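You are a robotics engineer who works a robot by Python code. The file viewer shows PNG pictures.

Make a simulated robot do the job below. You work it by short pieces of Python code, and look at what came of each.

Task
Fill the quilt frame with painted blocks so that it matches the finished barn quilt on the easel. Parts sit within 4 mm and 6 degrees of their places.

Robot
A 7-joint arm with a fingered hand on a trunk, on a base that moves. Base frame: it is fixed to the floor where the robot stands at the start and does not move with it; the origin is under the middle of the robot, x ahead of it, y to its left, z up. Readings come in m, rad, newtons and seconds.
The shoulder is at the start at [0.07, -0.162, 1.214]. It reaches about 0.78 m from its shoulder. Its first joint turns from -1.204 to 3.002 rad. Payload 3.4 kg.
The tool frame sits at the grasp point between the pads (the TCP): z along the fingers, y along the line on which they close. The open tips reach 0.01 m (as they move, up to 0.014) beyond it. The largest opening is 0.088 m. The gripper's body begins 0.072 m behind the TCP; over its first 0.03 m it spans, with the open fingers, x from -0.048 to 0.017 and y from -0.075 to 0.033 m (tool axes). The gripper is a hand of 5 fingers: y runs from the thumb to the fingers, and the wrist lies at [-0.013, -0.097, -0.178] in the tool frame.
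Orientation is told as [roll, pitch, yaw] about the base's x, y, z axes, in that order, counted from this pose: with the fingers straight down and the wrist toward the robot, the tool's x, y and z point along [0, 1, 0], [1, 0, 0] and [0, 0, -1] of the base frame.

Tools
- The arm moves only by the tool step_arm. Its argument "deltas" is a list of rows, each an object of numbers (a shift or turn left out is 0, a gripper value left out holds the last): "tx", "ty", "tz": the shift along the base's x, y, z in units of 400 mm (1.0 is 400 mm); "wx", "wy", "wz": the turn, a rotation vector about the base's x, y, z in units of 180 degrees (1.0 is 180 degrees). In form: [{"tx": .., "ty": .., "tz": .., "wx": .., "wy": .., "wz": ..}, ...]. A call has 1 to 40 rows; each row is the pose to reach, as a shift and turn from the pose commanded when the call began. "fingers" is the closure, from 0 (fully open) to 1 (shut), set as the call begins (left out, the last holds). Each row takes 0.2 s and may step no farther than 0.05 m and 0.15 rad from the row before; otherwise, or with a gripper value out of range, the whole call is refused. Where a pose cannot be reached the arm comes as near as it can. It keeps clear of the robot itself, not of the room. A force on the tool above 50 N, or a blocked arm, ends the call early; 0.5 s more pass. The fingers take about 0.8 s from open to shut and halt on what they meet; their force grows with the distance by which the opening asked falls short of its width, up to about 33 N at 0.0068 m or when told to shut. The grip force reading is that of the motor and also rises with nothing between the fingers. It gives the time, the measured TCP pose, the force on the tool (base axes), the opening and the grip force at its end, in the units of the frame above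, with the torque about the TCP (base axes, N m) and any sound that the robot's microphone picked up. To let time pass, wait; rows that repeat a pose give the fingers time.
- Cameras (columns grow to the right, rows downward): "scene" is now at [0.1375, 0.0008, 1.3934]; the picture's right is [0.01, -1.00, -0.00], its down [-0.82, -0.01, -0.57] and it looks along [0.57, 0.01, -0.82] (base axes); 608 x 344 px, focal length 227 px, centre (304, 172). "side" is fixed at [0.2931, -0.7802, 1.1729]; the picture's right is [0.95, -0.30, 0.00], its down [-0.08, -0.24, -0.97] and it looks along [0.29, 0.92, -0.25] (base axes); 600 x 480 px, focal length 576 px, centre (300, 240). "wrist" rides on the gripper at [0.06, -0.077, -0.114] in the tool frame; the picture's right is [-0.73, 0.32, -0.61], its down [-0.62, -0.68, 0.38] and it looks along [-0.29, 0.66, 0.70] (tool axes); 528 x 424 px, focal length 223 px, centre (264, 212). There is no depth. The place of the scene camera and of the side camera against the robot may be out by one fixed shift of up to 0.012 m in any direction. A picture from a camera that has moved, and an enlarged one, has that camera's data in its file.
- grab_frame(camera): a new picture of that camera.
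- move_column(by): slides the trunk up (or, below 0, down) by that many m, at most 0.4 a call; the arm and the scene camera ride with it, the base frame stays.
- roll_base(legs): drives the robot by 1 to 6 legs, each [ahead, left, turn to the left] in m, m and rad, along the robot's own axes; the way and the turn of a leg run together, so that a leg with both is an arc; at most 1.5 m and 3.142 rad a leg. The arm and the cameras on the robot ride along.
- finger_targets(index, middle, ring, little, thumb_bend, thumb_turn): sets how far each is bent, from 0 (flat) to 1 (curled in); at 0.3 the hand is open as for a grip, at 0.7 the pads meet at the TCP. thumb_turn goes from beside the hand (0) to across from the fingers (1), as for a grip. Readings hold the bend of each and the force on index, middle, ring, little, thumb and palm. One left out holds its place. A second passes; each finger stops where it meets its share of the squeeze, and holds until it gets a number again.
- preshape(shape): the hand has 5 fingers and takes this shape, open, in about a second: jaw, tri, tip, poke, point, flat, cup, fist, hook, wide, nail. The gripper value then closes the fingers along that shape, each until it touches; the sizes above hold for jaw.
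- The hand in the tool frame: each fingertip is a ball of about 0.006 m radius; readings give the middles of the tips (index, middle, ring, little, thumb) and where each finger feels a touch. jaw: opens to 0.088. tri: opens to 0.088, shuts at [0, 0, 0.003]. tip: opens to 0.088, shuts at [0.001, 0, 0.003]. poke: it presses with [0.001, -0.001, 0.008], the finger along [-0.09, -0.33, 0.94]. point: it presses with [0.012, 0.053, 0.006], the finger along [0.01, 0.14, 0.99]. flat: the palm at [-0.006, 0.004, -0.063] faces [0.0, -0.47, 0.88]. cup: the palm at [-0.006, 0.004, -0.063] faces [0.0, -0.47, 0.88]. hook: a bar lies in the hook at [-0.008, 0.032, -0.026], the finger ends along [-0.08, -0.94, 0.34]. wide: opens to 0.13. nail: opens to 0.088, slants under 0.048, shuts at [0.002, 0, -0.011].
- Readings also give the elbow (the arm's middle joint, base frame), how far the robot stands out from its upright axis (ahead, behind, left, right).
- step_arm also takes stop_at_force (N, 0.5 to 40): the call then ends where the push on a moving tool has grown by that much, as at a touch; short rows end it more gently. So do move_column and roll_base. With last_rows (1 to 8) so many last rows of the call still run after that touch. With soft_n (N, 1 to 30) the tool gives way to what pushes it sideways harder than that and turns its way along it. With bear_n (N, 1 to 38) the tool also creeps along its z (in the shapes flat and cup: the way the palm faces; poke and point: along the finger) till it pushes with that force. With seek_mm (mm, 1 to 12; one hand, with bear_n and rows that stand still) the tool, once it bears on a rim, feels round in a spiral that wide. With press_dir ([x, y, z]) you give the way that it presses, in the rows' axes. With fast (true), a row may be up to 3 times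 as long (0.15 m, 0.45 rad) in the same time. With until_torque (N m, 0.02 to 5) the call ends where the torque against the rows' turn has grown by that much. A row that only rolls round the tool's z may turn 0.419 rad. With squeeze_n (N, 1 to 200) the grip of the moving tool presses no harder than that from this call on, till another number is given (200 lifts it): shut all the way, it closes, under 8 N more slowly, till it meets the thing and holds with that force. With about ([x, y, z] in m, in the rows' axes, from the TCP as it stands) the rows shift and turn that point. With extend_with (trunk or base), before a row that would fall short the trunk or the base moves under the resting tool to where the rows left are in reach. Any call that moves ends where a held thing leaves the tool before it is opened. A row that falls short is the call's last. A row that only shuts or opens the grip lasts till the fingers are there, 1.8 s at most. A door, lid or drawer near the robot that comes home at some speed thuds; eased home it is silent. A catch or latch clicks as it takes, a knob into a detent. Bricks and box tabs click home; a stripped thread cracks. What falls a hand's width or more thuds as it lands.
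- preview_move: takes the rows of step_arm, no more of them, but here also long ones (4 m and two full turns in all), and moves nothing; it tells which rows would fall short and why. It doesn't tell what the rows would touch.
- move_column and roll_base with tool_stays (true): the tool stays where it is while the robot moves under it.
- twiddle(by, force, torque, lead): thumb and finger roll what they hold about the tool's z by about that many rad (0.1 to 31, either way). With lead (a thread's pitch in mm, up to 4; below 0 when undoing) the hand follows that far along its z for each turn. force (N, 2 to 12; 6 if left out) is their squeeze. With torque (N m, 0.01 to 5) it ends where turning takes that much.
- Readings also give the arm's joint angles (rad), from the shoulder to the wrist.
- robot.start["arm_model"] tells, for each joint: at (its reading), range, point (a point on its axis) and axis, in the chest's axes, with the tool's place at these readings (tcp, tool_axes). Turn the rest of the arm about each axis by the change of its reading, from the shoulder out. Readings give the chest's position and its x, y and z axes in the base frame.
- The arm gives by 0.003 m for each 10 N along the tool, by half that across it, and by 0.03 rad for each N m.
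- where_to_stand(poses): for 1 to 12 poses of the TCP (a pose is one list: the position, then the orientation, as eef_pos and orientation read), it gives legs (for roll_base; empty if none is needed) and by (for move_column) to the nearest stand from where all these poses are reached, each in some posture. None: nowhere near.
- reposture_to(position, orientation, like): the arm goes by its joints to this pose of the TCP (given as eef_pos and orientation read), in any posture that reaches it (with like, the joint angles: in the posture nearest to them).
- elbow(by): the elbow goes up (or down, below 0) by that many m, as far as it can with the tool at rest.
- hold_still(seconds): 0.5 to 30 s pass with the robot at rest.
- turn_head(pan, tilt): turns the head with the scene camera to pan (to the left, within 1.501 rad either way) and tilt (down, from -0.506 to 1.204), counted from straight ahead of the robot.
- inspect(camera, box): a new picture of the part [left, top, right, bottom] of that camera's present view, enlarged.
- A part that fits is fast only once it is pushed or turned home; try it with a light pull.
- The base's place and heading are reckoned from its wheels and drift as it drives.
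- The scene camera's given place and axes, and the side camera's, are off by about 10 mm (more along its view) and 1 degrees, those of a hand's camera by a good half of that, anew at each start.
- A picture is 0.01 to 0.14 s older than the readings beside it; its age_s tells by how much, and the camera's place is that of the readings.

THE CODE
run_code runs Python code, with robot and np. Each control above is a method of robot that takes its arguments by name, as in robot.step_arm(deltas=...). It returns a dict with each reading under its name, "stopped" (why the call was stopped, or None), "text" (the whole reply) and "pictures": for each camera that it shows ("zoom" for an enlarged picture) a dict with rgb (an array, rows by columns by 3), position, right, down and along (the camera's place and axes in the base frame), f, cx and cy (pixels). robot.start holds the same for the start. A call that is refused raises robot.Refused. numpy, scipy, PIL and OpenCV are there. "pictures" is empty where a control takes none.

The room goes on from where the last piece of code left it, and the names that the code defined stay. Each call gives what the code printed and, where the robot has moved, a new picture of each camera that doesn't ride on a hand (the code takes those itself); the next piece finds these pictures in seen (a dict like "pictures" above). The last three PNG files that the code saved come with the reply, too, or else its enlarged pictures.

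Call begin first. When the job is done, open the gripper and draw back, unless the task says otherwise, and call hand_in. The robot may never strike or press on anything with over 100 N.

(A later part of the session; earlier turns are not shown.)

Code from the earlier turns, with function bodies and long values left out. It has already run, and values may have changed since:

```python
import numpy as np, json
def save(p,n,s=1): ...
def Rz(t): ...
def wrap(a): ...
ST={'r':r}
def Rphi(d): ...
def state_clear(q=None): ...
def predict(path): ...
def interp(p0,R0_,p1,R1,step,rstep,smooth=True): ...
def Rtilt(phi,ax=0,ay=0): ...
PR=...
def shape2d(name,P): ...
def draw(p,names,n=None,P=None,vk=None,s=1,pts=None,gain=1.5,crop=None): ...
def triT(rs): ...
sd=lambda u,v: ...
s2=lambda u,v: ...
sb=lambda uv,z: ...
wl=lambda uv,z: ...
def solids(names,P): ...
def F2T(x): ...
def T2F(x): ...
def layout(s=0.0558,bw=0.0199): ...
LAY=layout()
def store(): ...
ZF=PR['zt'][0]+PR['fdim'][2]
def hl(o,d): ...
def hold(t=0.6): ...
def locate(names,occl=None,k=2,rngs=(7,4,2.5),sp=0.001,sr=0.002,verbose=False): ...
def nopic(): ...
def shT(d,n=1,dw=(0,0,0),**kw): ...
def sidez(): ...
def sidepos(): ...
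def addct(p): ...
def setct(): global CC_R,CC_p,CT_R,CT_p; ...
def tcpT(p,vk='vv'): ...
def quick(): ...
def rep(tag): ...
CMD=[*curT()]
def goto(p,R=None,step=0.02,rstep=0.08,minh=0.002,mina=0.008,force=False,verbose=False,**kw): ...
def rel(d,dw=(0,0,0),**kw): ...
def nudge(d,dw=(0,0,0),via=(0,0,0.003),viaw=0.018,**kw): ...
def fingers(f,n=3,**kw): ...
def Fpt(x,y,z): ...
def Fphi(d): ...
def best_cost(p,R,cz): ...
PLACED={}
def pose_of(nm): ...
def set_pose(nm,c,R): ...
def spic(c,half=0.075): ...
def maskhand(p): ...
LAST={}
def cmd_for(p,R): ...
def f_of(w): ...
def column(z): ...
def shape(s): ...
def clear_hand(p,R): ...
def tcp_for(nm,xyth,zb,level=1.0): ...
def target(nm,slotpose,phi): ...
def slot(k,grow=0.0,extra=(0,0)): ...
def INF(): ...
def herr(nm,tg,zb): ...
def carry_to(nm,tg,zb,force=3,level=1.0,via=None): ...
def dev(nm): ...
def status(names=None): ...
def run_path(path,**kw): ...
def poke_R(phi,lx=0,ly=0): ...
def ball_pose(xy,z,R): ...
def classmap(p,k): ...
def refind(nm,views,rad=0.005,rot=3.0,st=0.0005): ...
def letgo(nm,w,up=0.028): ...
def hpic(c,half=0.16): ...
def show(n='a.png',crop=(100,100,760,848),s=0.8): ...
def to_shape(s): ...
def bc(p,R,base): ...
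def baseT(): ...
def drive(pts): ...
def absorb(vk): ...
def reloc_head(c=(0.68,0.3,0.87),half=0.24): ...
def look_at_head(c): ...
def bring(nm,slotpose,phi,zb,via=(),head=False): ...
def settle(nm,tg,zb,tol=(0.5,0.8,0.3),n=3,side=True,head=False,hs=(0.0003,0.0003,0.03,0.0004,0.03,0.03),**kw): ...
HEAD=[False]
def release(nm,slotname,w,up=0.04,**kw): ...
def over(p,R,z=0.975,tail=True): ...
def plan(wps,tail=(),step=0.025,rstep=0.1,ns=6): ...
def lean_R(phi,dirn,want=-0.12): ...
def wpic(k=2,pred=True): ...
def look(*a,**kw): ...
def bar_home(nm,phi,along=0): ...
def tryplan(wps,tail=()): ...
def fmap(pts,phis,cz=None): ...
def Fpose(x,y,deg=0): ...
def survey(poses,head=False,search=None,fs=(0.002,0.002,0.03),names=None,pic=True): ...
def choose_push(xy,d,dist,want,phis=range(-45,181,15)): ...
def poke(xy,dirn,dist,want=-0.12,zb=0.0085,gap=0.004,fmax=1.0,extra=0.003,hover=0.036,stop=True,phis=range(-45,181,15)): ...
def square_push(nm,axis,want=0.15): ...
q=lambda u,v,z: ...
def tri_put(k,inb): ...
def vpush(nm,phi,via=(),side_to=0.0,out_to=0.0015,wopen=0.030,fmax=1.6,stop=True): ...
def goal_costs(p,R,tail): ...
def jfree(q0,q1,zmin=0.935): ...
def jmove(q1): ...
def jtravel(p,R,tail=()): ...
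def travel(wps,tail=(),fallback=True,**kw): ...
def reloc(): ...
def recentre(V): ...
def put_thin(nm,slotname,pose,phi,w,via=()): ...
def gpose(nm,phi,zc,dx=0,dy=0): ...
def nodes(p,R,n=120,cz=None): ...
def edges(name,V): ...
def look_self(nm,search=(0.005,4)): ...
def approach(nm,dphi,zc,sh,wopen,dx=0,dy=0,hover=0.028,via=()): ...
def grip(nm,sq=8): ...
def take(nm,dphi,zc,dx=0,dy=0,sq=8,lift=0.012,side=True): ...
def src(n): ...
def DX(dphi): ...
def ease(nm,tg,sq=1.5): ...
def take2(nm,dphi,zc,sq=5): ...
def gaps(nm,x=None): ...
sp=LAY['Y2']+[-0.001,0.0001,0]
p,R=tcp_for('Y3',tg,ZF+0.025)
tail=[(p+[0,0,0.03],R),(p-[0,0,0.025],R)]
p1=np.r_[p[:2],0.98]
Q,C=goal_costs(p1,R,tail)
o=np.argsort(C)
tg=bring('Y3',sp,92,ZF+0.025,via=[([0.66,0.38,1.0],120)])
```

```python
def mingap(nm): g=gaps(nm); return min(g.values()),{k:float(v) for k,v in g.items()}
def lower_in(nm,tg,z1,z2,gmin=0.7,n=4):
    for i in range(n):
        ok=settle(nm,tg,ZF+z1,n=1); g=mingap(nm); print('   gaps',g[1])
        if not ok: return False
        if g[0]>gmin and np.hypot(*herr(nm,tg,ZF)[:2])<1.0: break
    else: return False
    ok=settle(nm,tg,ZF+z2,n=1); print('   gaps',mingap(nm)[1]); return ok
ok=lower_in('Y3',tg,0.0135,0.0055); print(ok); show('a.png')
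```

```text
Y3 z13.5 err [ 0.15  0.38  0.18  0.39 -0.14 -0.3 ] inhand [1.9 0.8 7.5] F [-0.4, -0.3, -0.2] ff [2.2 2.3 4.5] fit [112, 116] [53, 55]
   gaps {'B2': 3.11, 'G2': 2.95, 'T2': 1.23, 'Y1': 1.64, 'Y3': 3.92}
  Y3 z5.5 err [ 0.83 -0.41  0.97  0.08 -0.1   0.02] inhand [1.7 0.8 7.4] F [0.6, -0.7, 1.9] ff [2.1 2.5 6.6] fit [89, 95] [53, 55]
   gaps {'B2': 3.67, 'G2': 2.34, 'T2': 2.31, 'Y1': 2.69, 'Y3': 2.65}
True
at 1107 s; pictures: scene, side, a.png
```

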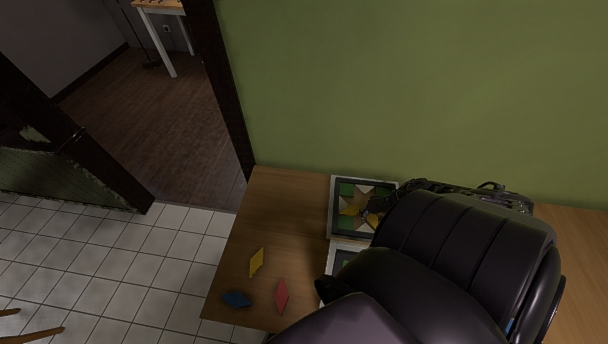

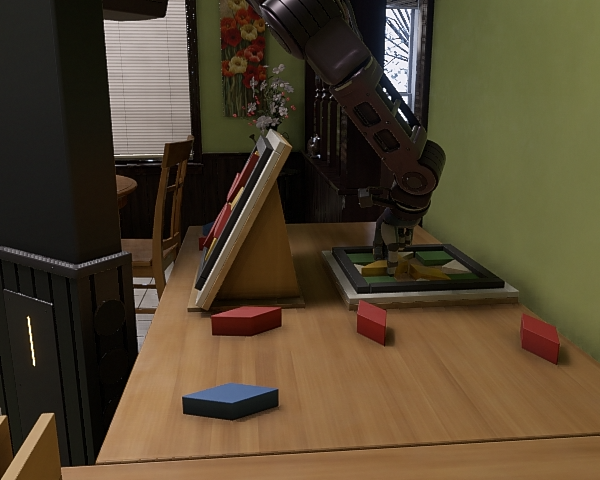

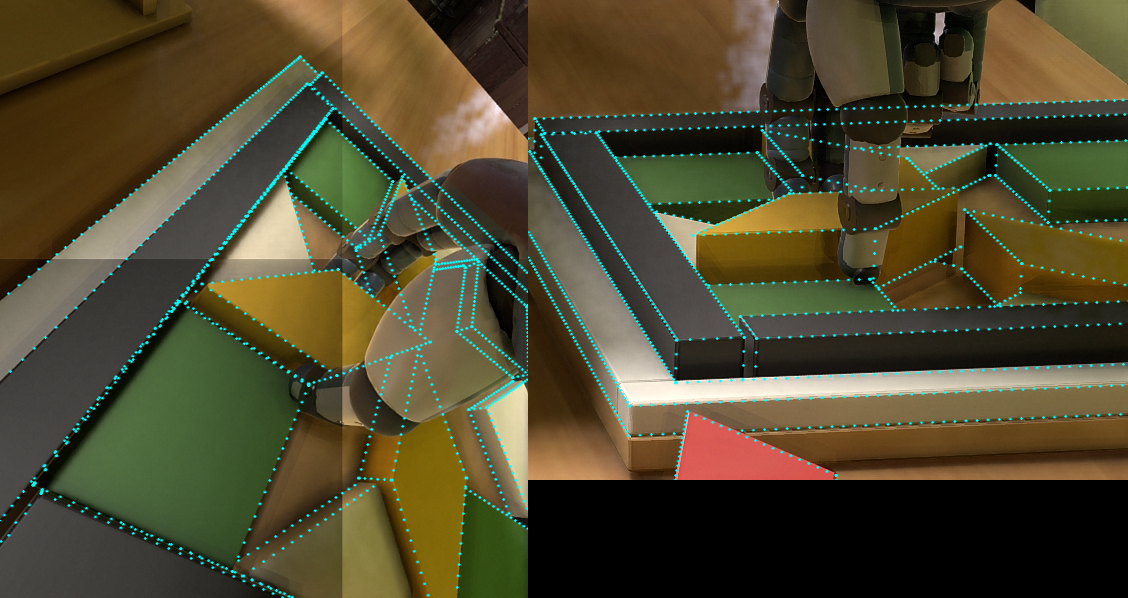

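```python
ok=settle('Y3',tg,ZF+0.0075,n=2,tol=(0.6,1,0.6)); print(mingap('Y3'))
if ok: release('Y3','Y2',0.044); print(mingap('Y3')); show('a.png')
```

```text
Y3 z7.5 err [-0.21 -0.52 -0.91 -0.16  0.19 -0.19] inhand [1.7 0.9 7.5] F [-0.3, -0.2, 0.5] ff [2.1 2.5 5.3] fit [90, 96] [53, 54]
(np.float64(1.47), {'B2': 2.55, 'G2': 2.23, 'T2': 1.47, 'Y1': 2.97, 'Y3': 3.14})
open 0.0423 [0.0, 0.0, 0.0, 0.1, 0.3, 0.0] [0.4, 0.3, 0.6]
look: off [ 0.2 -0.7 -0. ] rot [-0.18  0.15 -0.02] sd [0.04 0.04 0.07] inl [1528 1750] F [220, 261] | Y3 d [ 0.89 -0.35 -1.13] [106, 119]
Y3->Y2: out +0.35 side +0.80 yaw -1.29  |0.9|
(np.float64(1.37), {'B2': 3.08, 'G2': 1.72, 'T2': 1.48, 'Y1': 4.21, 'Y3': 1.37})
at 1113 s; pictures: scene, side, a.png
```

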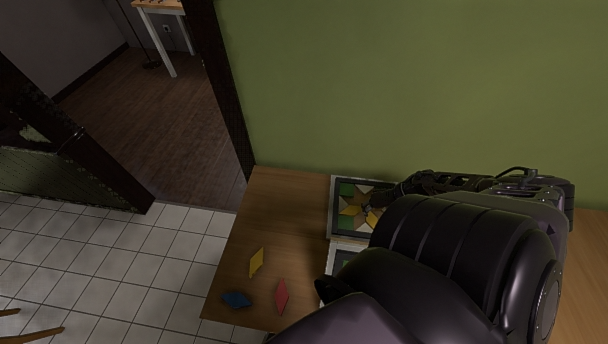

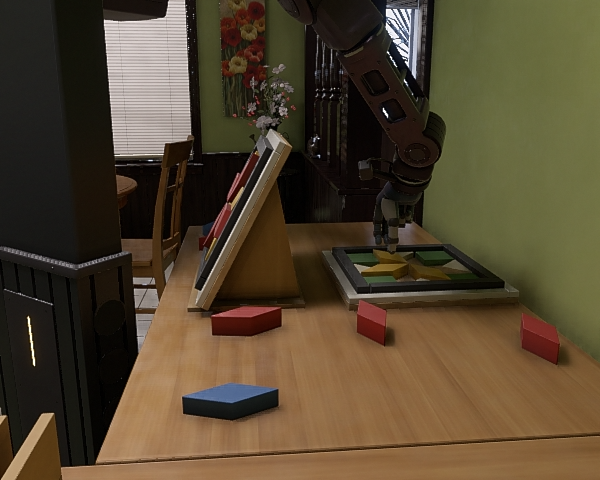

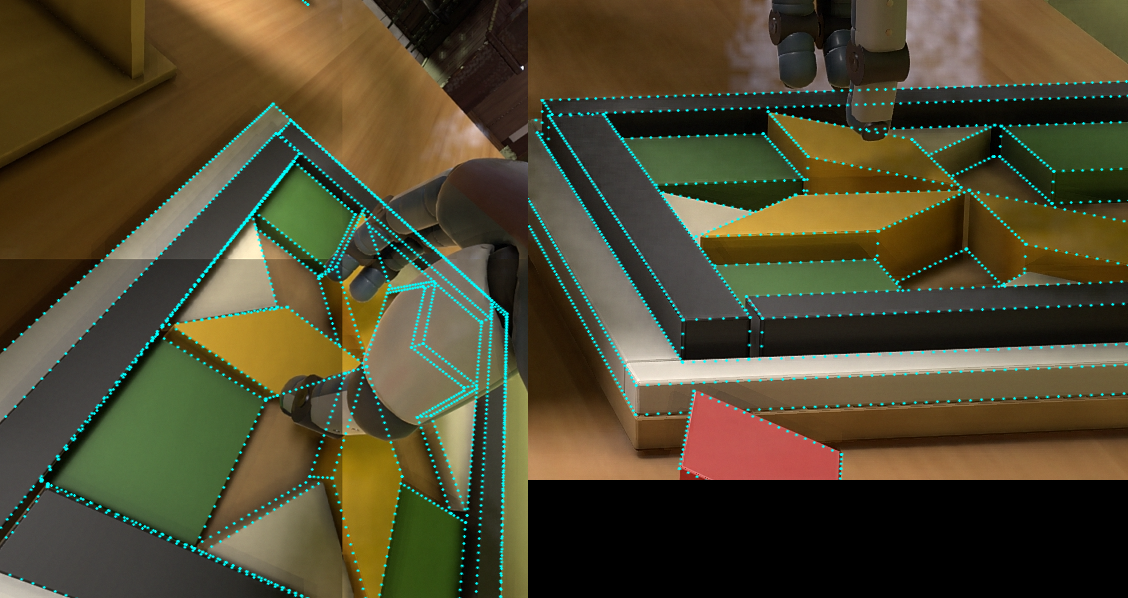

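```python
for cz in (1.36,1.40,1.45): print(cz,[best_cost(np.r_[PR['Y4'][:2],z],Rphi(58),cz) for z in (0.975,0.92,0.876)],[best_cost(np.r_[Fpt(0.048,0.02,0)[:2],z],Rphi(92),cz) for z in (0.975,0.92,0.89)])
print(ST['r']['chest position'])
approach('Y4',67.5,0.0145,'tri',0.052,dx=DX(67.5),via=[([0.66,0.42,1.0],85),([0.55,0.53,1.0],65)]); show('b.png')
```

```text
1.36 [2.5, 2.6, 2.9] [0.7, 0.3, 0.3]
1.4 [1.7, 2.1, 2.6] [0.2, 0.2, 0.2]
1.45 [1.0, 1.6, 2.3] [0.2, 0.2, '-']
[0.2339, 0.2714, 1.4529]
self Y4 d [ 0.3   0.45 -0.25] [64, 64] 
open 0.0503 q [0.869, 0.529, -2.159, 1.693, -0.134, -1.077, 2.053] clr [0.073 0.035]
at 1124 s; pictures: scene, side, b.png
```

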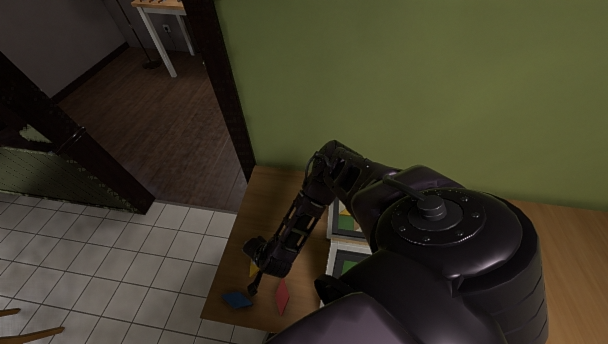

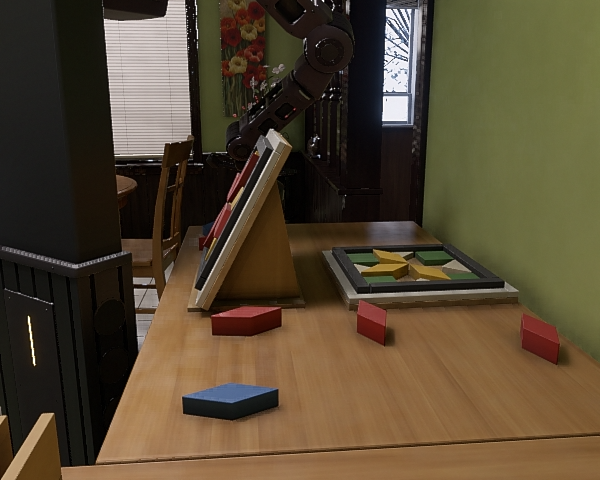

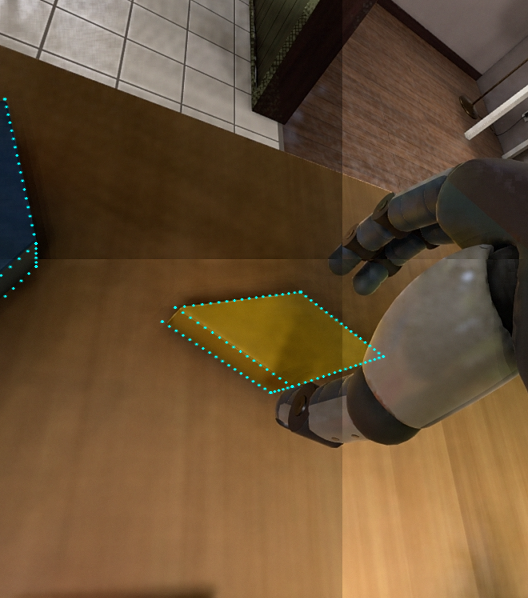

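```python
p,R=gpose('Y4',np.degrees(PR['Y4'][2])+67.5,0.0145,DX(67.5)); print(predict(interp(CMD[0],CMD[1],p,R,0.01,0.08)))
take2('Y4',67.5,0.0145); print(state_clear()); show('a.png')
```

```text
(array([ 0.8162,  0.4806, -2.156 ,  1.5575, -0.161 , -1.0158,  2.0874]), np.float64(0.00017051649551640217), np.float64(0.07369590430283364), np.float64(0.027383361955921254))
self Y4 d [ 0.   -0.54 -0.04] [63, 63] 
grip: opening 0.0335 force 4.9 [2.3, 2.8, 0.1, 0.0, 5.2, 0.1] F [0.19, -0.11, 0.29]
self Y4 d [-0.75  0.03 -0.19] [52, 53] 
in hand [ 3.5 -0.4  8. ] yaw -67.95
self Y4 held at [ 3.4 -0.4  8. ] tilt [ 0.52 -0.19] [52, 53] 
lifted: opening 0.0335 [2.3, 2.9, 0.0, 0.0, 5.2, 0.0] ['touch: [[0.0064, 0.0197, 0.0031], [-0.0075, 0.0186, 0.0026], -, -, [-0.0004, -0.0207, 0.003]]']
(np.float64(0.07266264772527427), np.float64(0.029665797821891965))
at 1130 s; pictures: scene, side, a.png
```

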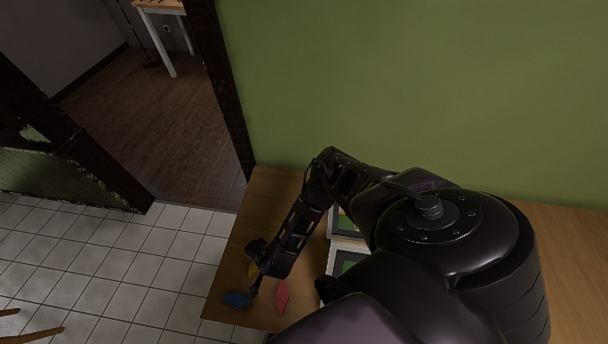

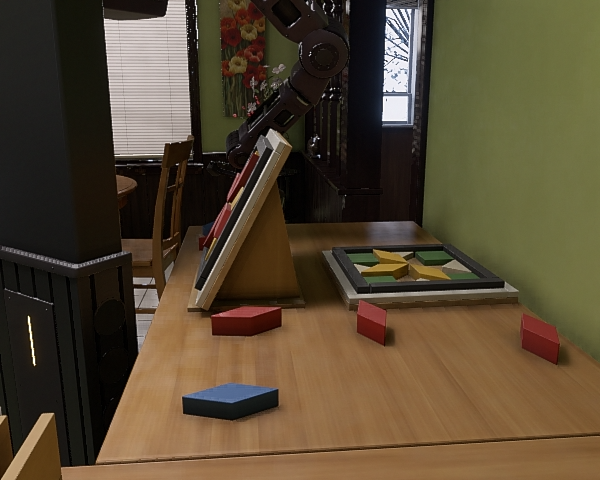

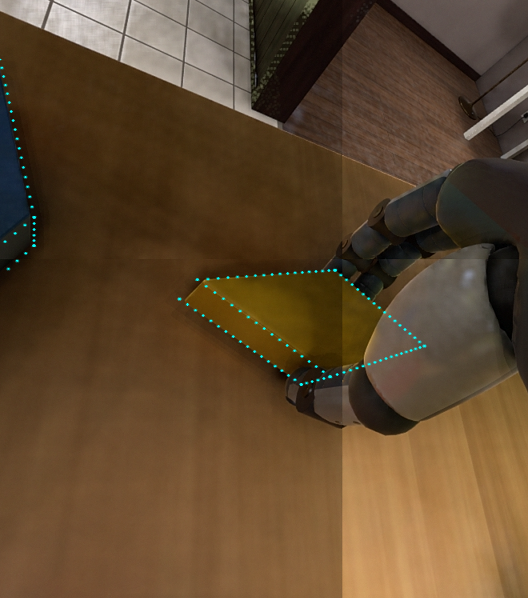

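```python
goto(np.r_[CMD[0][:2],0.995],step=0.015); travel([([0.56,0.53,1.01],62),([0.70,0.42,1.05],70)]); column(1.395)
sp=LAY['Y0']+[0.0011,0.0011,0]; print(gaps('Y4',F2T(sp)))
tg=bring('Y4',sp,92,ZF+0.025)
assert not LAST['bad']
ok=settle('Y4',tg,ZF+0.0215,tol=(0.7,1,0.6),n=2); print(mingap('Y4'))
show('a.png')
```

```text
2 legs; at [0.7006 0.4202 1.0505] phi 69.8 err [-0.6 -0.2 -0.5] q [1.447, 1.349, -2.286, 1.778, 0.487, -0.199, 1.005] clr [0.112 0.137] chz 1.4529
{'B0': np.float64(2.02), 'G0': np.float64(1.14), 'T0': np.float64(1.48)}
at [0.7526 0.2282 0.9173] phi 91.9 q [-0.244, 1.065, -0.079, 0.937, 2.103, -0.983, -1.738] clr [0.052 0.047] chz 1.3941
look: off [-0.7 -1.2  0.3] rot [-0.12  0.14 -0.3 ] sd [0.03 0.04 0.06] inl [749 901] F [77, 77] | held Y4 at [ 3.5 -0.2  8.3] slip [0.02 0.19 0.36] [ 1.4  -0.74  0.06] tilt [-1.5  -0.65] [92, 103]
hover err [-0.71 -1.04 -0.05 -0.36 -1.5  -0.65]
  Y4 z21.5 err [ 0.46  0.9   0.23  0.11 -0.45 -0.43] inhand [ 3.5 -0.2  8.3] F [-0.5, -0.4, -0.4] ff [2.  3.2 5.2] fit [92, 104] [62, 76]
  Y4 z21.5 err [ 0.13 -0.48 -0.64 -0.01  0.14 -0.05] inhand [ 3.5 -0.2  8.3] F [-0.2, -0.1, -0.2] ff [2.  3.2 5.2] fit [94, 105] [56, 76]
(np.float64(1.04), {'B0': 1.9, 'G0': 1.63, 'T0': 1.04})
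at 1146 s; pictures: scene, side, a.png
```

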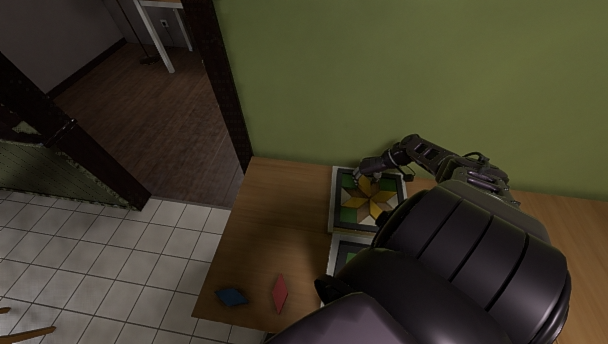

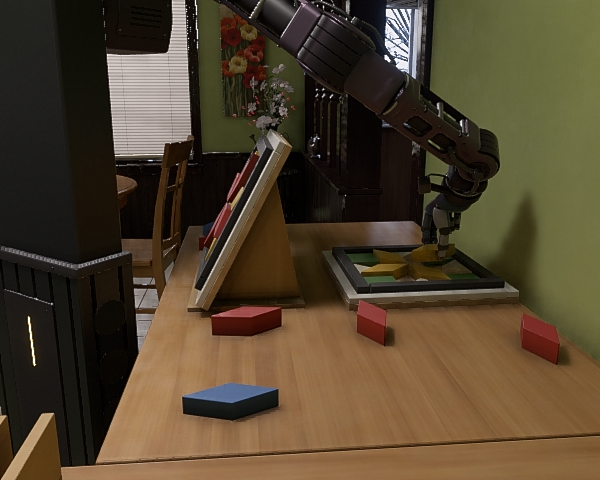

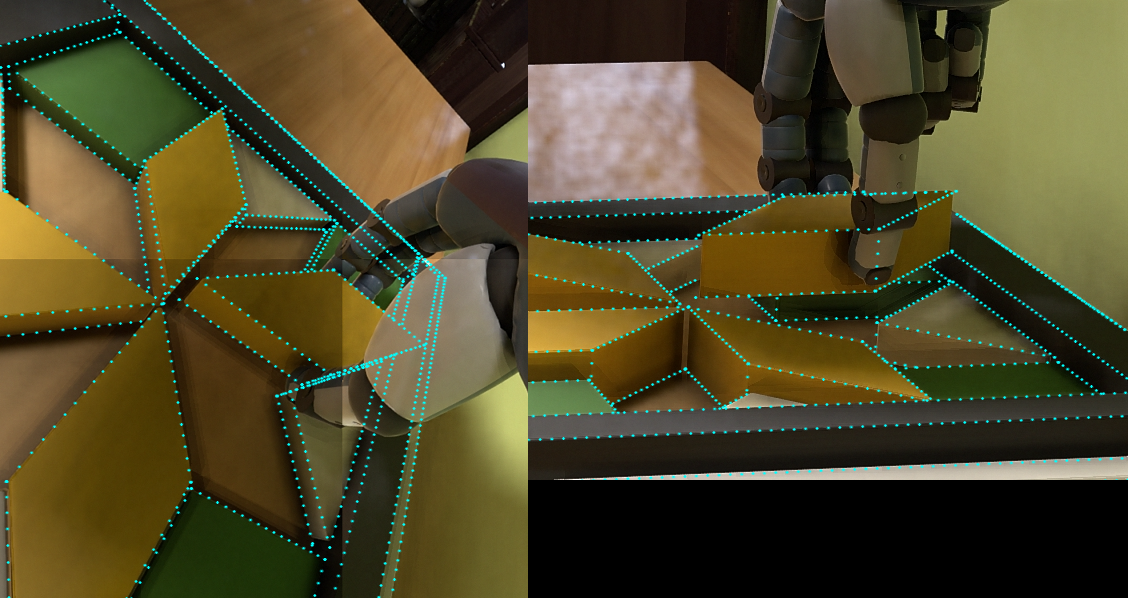

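```python
ok=lower_in('Y4',tg,0.0135,0.006); e=herr('Y4',tg,ZF); print(ok,e)
if ok and e[2]<8 and max(abs(e[4:]))<2.5: release('Y4','Y0',0.044); print(mingap('Y4'))
show('a.png')
```

```text
Y4 z13.5 err [ 0.09 -0.03 -0.38  0.27 -0.11  0.63] inhand [ 3.6 -0.2  8.3] F [0.3, -0.6, -1.1] ff [2.  3.3 5.2] fit [93, 102] [62, 62]
   gaps {'B0': 2.02, 'G0': 0.96, 'T0': 1.42}
  Y4 z6.0 err [-0.02 -0.25  0.03  0.15 -0.01 -0.31] inhand [ 3.5 -0.2  8.3] F [0.6, 0.0, -0.5] ff [2.  3.2 5.2] fit [80, 82] [32, 34]
   gaps {'B0': 2.09, 'G0': 1.27, 'T0': 1.36}
True [-0.017  -0.248   6.0324  0.1484 -0.0144 -0.3097]
open 0.0425 [0.1, 0.0, 0.0, 0.1, 0.0, 0.0] [0.4, -0.2, 0.6]
look: off [ 0.2 -1.5  0. ] rot [-0.11  0.13  0.09] sd [0.04 0.04 0.07] inl [1436 1654] F [175, 217] | Y4 d [ 0.69 -0.22 -0.38] [126, 131]
Y4->Y0: out +1.76 side +0.62 yaw -0.23  |1.9|
(np.float64(0.48), {'B0': 1.29, 'G0': 1.61, 'T0': 0.48})
at 1152 s; pictures: scene, side, a.png
```

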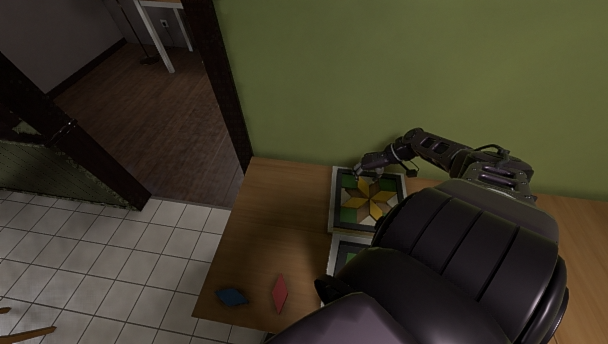

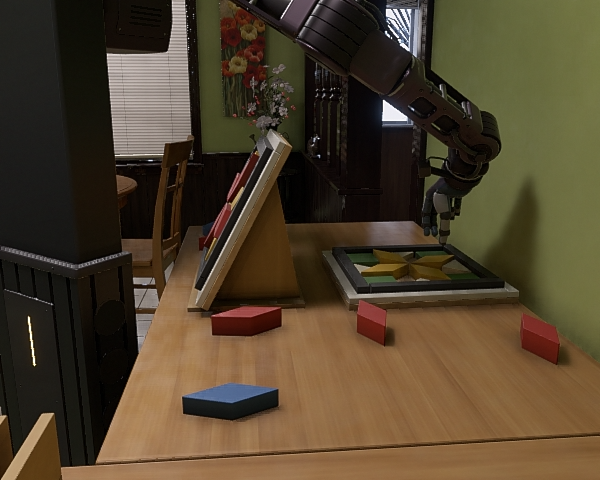

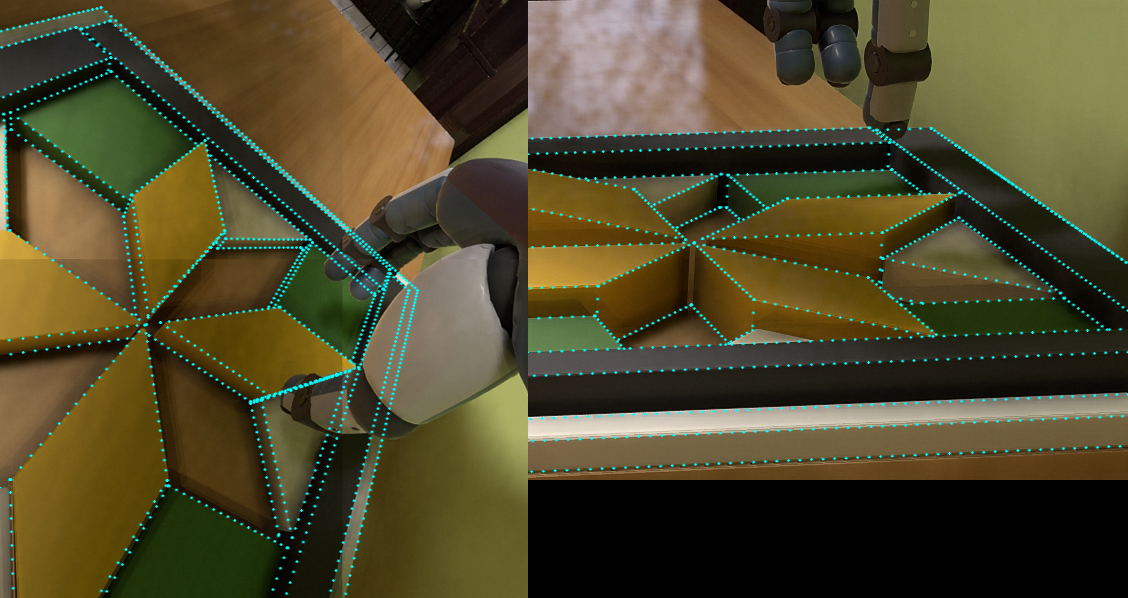

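```python
from scipy.optimize import minimize
def gaps(nm,x=None):
    def poly(n,x):
        P=shape2d(n,PR)
        if n[0] in 'YR': a,b=P[0,0],P[1,1]; c=0.0015; t=c*np.tan(np.pi/8); P=np.array([[a-c,-t],[a-c,t],[0,b],[-a+c,t],[-a+c,-t],[0,-b]])
        return P@Rz(x[2])[:2,:2].T+x[:2]
    A=poly(nm,PR[nm] if x is None else x); out={}
    for k in PLACED:
        if k==nm: continue
        B=poly(k,PR[k]); best=-9
        for P,Q in ((A,B),(B,A)):
            E=np.roll(P,-1,0)-P; N=np.c_[E[:,1],-E[:,0]]; N/=np.linalg.norm(N,axis=1)[:,None]
            best=max(best,np.einsum('ijk,ik->ij',Q[None]-P[:,None],N).min(1).max())
        if best<0.006: out[PLACED[k]]=float(best*1000)
    return out
def mingap(nm,x=None): g=gaps(nm,x); return round(min(g.values()),2),{k:round(v,2) for k,v in g.items()}
def best_slot(nm,sl):
    f=lambda d:np.log(np.sum(np.exp(-3*np.array(list(gaps(nm,F2T(LAY[sl]+d*[0.001,0.001,np.pi/180])).values())))))/3
    r=minimize(f,np.zeros(3),method='Nelder-Mead',options=dict(initial_simplex=np.vstack([np.zeros(3),np.eye(3)]),xatol=0.02,fatol=0.005))
    sp=LAY[sl]+r.x*[0.001,0.001,np.pi/180]; print(sl,'offset',np.round(r.x,2),mingap(nm,F2T(sp))); return sp
V=survey([([0.70,0.22,1.02],Rtilt(85,18,0)),([0.72,0.14,1.02],Rtilt(20,15,10)),([0.74,0.24,1.02],Rtilt(-30,15,10))],head=False)
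for s_ in ('R0','R1','R2','R3'): best_slot('R4',s_)
for n in ('Y1','Y2','Y3','Y4'): print(n,mingap(n))
```

```text
joint route [[-0.2, 1.82, -0.86, 1.74, 2.5, -0.29, -1.3]]
fit: n 4467 good 4454 inl 4121 rms 0.40
frame moved [-0.04 -0.07  0.03] views [[0.9, 0.2, 0.4], [-0.8, -0.5, -1.3], [-1.3, -0.5, -0.6]]
B2->B2: out +1.04 side -0.25 yaw +0.01  |1.1|
B1->B3: out +0.91 side +0.72 yaw +0.00  |1.2|
B3->B0: out +0.47 side -1.37 yaw -0.06  |1.4|
B4->B1: out +0.65 side -0.33 yaw +0.17  |0.7|
G4->G1: out +1.52 side +1.62 yaw +0.13  |2.2|
T4->T1: out +1.34 side -0.61 yaw -0.06  |1.5|
G3->G0: out +1.40 side +1.46 yaw -0.05  |2.0|
G2->G3: out +1.67 side +1.10 yaw +0.07  |2.0|
G1->G2: out +1.58 side +1.77 yaw +0.09  |2.4|
T3->T0: out +1.33 side +0.22 yaw -0.05  |1.3|
T1->T2: out +1.36 side -0.94 yaw -0.18  |1.7|
T2->T3: out +1.62 side +0.04 yaw -0.08  |1.6|
Y1->Y1: out +1.24 side +1.70 yaw +0.58  |2.1|
Y2->Y3: out +1.91 side -1.32 yaw -0.01  |2.3|
Y3->Y2: out +0.52 side +0.55 yaw -1.37  |0.8|
Y4->Y0: out +1.85 side +0.81 yaw -0.17  |2.0|
{'F': [637, 724], 'B2': [355, 362], 'B1': [367, 368], 'B3': [209, 210], 'B4': [438, 456], 'G4': [202, 206], 'T4': [178, 179], 'G3': [153, 159], 'G2': [114, 120], 'G1': [201, 213], 'T3': [73, 95], 'T1': [160, 178], 'T2': [82, 92], 'Y1': [228, 263], 'Y2': [177, 211], 'Y3': [265, 287], 'Y4': [197, 215]}
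R0 offset [-0.33 -0.51  0.07] (2.09, {'B0': 3.5, 'G3': 2.1, 'T0': 2.48, 'Y3': 2.43, 'Y2': 4.09, 'Y0': 2.09})
R1 offset [ 0.14  0.03 -0.17] (1.45, {'B1': 3.59, 'T1': 1.46, 'G0': 2.06, 'Y1': 2.06, 'Y2': 5.52, 'Y0': 1.45})
R2 offset [-1.04  0.47 -0.18] (0.78, {'B2': 2.85, 'G1': 1.76, 'T2': 0.79, 'Y1': 0.78, 'Y3': 5.89, 'Y2': 1.65})
R3 offset [-1.37 -2.71 -0.08] (0.76, {'B3': 1.0, 'G2': 1.03, 'T3': 1.1, 'Y3': 0.8, 'Y2': 0.76})
Y1 (0.43, {'B1': 2.28, 'G1': 0.43, 'T1': 2.48, 'Y2': 5.56, 'Y0': 5.54})
Y2 (-0.32, {'B3': 1.77, 'G3': 3.3, 'T3': -0.32, 'Y2': 1.85})
Y3 (1.56, {'B2': 2.88, 'G2': 1.93, 'T2': 1.56, 'Y1': 5.56, 'Y3': 1.85})
Y4 (0.83, {'B0': 1.37, 'G0': 1.56, 'T0': 0.83, 'Y1': 5.54})
at 1165 s; pictures: scene, side, a.png
```

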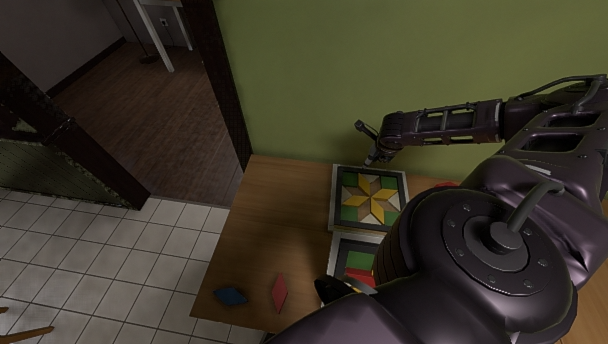

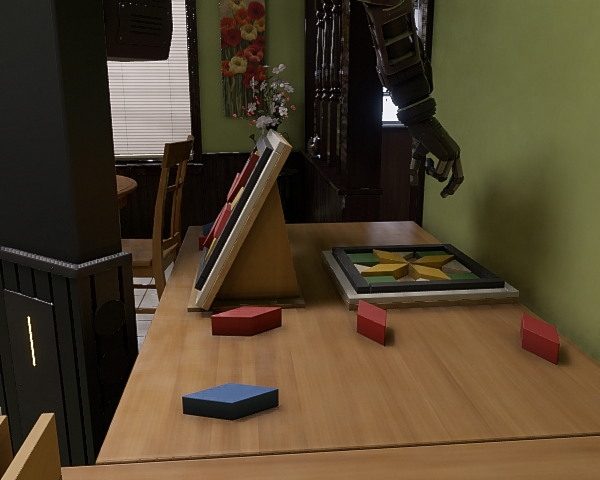

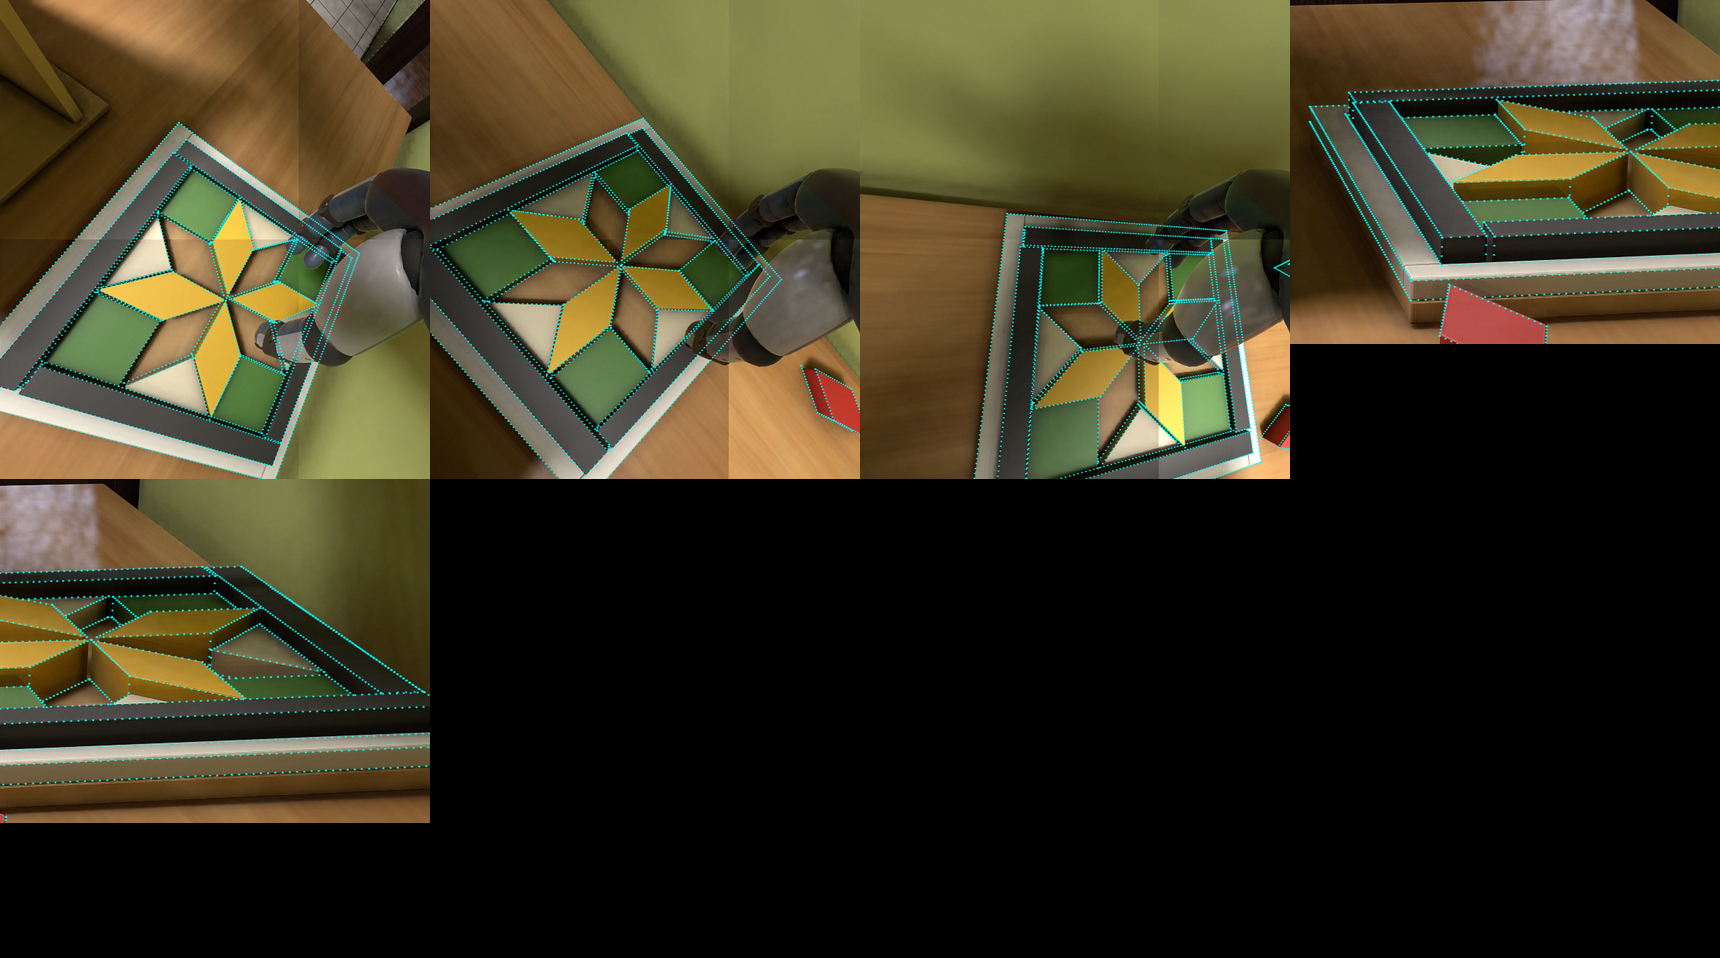

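```python
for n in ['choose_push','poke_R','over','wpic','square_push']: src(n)
im=draw(V[0][0],[],vk='s0',crop=(0,300,600,848),s=1.6); save(im,'a.png')
im=draw(V[1][0],[],vk='s1',crop=(0,200,600,848),s=1.6); save(im,'b.png')
```

```text
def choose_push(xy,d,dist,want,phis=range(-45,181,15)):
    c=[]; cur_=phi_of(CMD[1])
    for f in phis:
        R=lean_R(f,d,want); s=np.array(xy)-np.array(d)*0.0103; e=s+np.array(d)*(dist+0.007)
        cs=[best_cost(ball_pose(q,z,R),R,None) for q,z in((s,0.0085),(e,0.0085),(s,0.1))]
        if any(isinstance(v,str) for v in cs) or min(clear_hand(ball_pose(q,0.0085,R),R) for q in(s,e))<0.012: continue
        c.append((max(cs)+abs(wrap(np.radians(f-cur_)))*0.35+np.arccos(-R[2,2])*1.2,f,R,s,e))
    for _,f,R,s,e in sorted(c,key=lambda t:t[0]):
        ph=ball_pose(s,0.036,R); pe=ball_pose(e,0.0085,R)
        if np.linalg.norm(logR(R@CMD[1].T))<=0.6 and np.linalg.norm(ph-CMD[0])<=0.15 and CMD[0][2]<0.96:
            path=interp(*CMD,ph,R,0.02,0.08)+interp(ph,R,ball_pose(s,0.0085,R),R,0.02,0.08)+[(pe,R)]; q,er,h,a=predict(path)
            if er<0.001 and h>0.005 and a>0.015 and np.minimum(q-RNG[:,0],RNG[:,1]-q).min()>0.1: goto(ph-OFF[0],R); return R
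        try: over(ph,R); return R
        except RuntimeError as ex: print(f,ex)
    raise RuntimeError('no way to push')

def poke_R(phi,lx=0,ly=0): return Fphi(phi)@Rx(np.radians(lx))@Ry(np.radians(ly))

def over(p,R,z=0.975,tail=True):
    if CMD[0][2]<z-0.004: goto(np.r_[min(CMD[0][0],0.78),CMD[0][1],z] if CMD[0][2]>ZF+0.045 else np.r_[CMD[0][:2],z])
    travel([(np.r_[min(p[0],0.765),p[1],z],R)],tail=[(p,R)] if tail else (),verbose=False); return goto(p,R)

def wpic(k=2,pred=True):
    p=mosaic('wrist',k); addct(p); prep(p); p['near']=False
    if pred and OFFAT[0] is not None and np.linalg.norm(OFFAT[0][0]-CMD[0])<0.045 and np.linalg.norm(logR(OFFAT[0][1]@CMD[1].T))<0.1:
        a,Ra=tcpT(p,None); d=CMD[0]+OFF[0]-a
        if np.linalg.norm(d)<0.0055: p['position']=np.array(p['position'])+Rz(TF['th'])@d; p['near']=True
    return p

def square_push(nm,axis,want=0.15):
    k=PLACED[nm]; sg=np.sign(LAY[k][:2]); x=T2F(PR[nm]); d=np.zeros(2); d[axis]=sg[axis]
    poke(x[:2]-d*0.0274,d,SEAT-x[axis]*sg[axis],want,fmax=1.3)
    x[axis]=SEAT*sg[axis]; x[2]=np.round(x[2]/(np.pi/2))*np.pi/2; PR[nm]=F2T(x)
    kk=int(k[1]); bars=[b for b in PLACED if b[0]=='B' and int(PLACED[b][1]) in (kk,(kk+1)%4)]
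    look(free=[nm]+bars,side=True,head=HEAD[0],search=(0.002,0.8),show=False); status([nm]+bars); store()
at 1165 s; pictures: a.png, b.png
```

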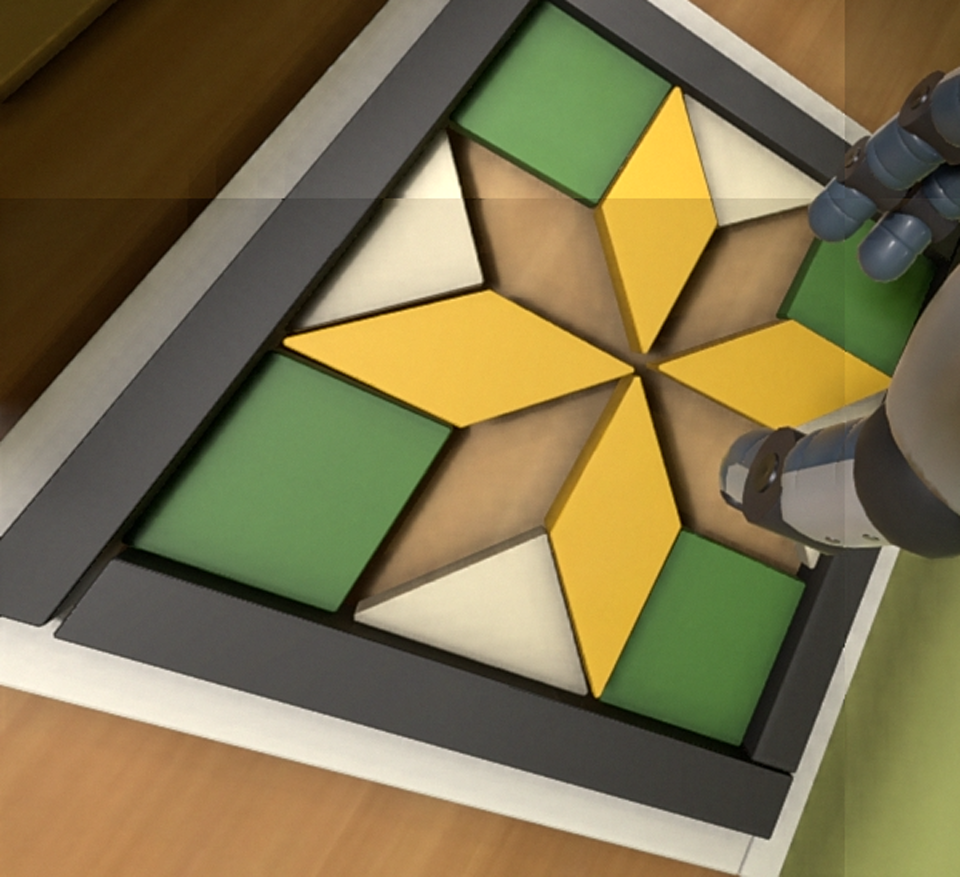

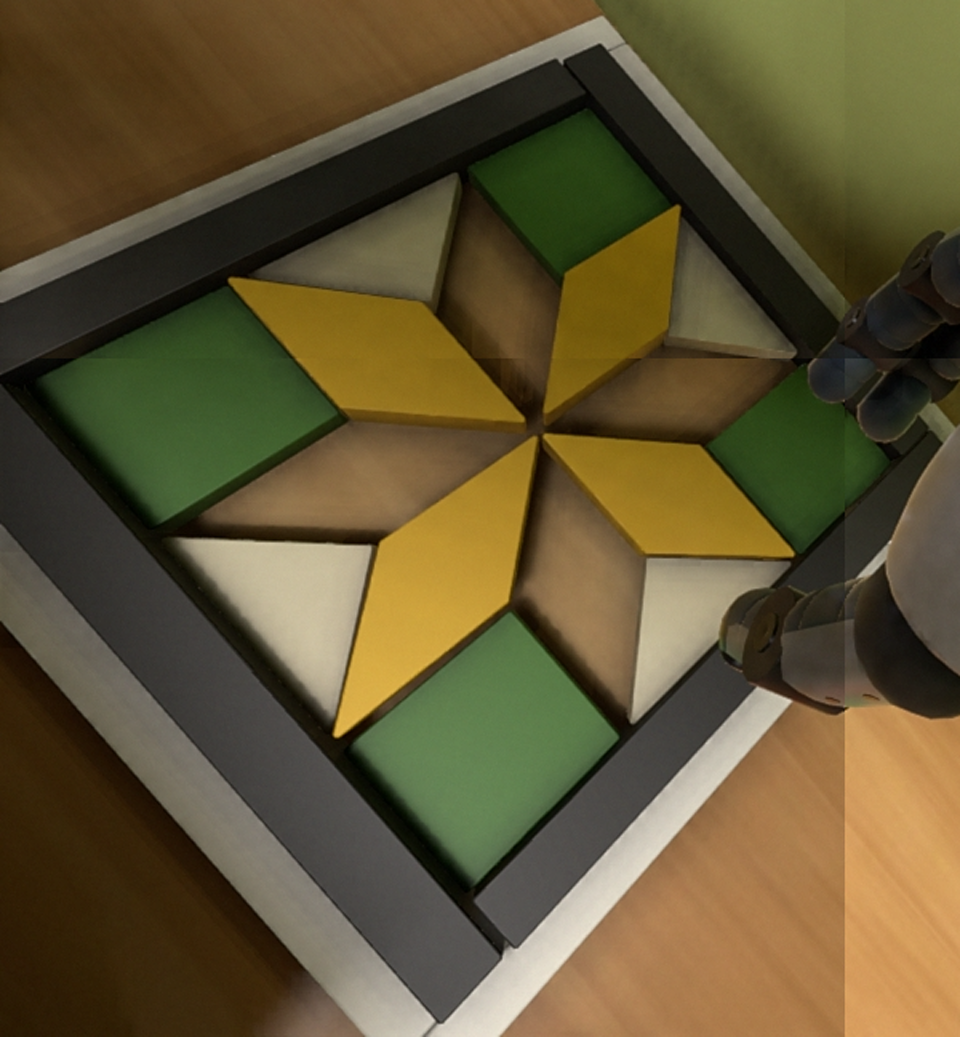

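```python
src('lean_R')
def dpoke(nm,ddeg,dist,along=0.0,want=0.15,zb=0.011,**kw):
    "push a diamond on the face whose inward normal is nearest ddeg (frame axes); along = offset of the contact to the left of the centre line"
    x=T2F(PR[nm]); c=[x[2]+np.radians(a) for a in (67.5,-67.5,112.5,-112.5)]; a=min(c,key=lambda t:abs(wrap(t-np.radians(ddeg))))
    d=np.array([np.cos(a),np.sin(a)]); l=np.array([-d[1],d[0]]); xy=x[:2]-d*0.0193+l*along
    poke(xy,d,dist,want,zb=zb,gap=0.003,stop=False,hover=0.045,**kw)
    k=1/(1+along**2/0.022**2); x[:2]+=d*dist*k; x[2]-=dist*k*along/0.022**2; PR[nm]=F2T(x)
    look(free=[nm],side=True,head=HEAD[0],search=(0.0015,1.0),show=False); status([nm]); print(mingap(nm)); store()
dpoke('Y2',0,0.0016); show('a.png')
```

```text
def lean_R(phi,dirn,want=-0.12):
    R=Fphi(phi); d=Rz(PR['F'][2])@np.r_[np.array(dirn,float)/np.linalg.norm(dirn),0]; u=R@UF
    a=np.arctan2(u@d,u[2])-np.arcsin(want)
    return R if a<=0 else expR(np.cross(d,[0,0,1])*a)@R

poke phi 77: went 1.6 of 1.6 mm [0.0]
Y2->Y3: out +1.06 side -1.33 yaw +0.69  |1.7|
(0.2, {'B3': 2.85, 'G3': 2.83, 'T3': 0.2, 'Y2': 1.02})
at 1180 s; pictures: scene, side, a.png
```

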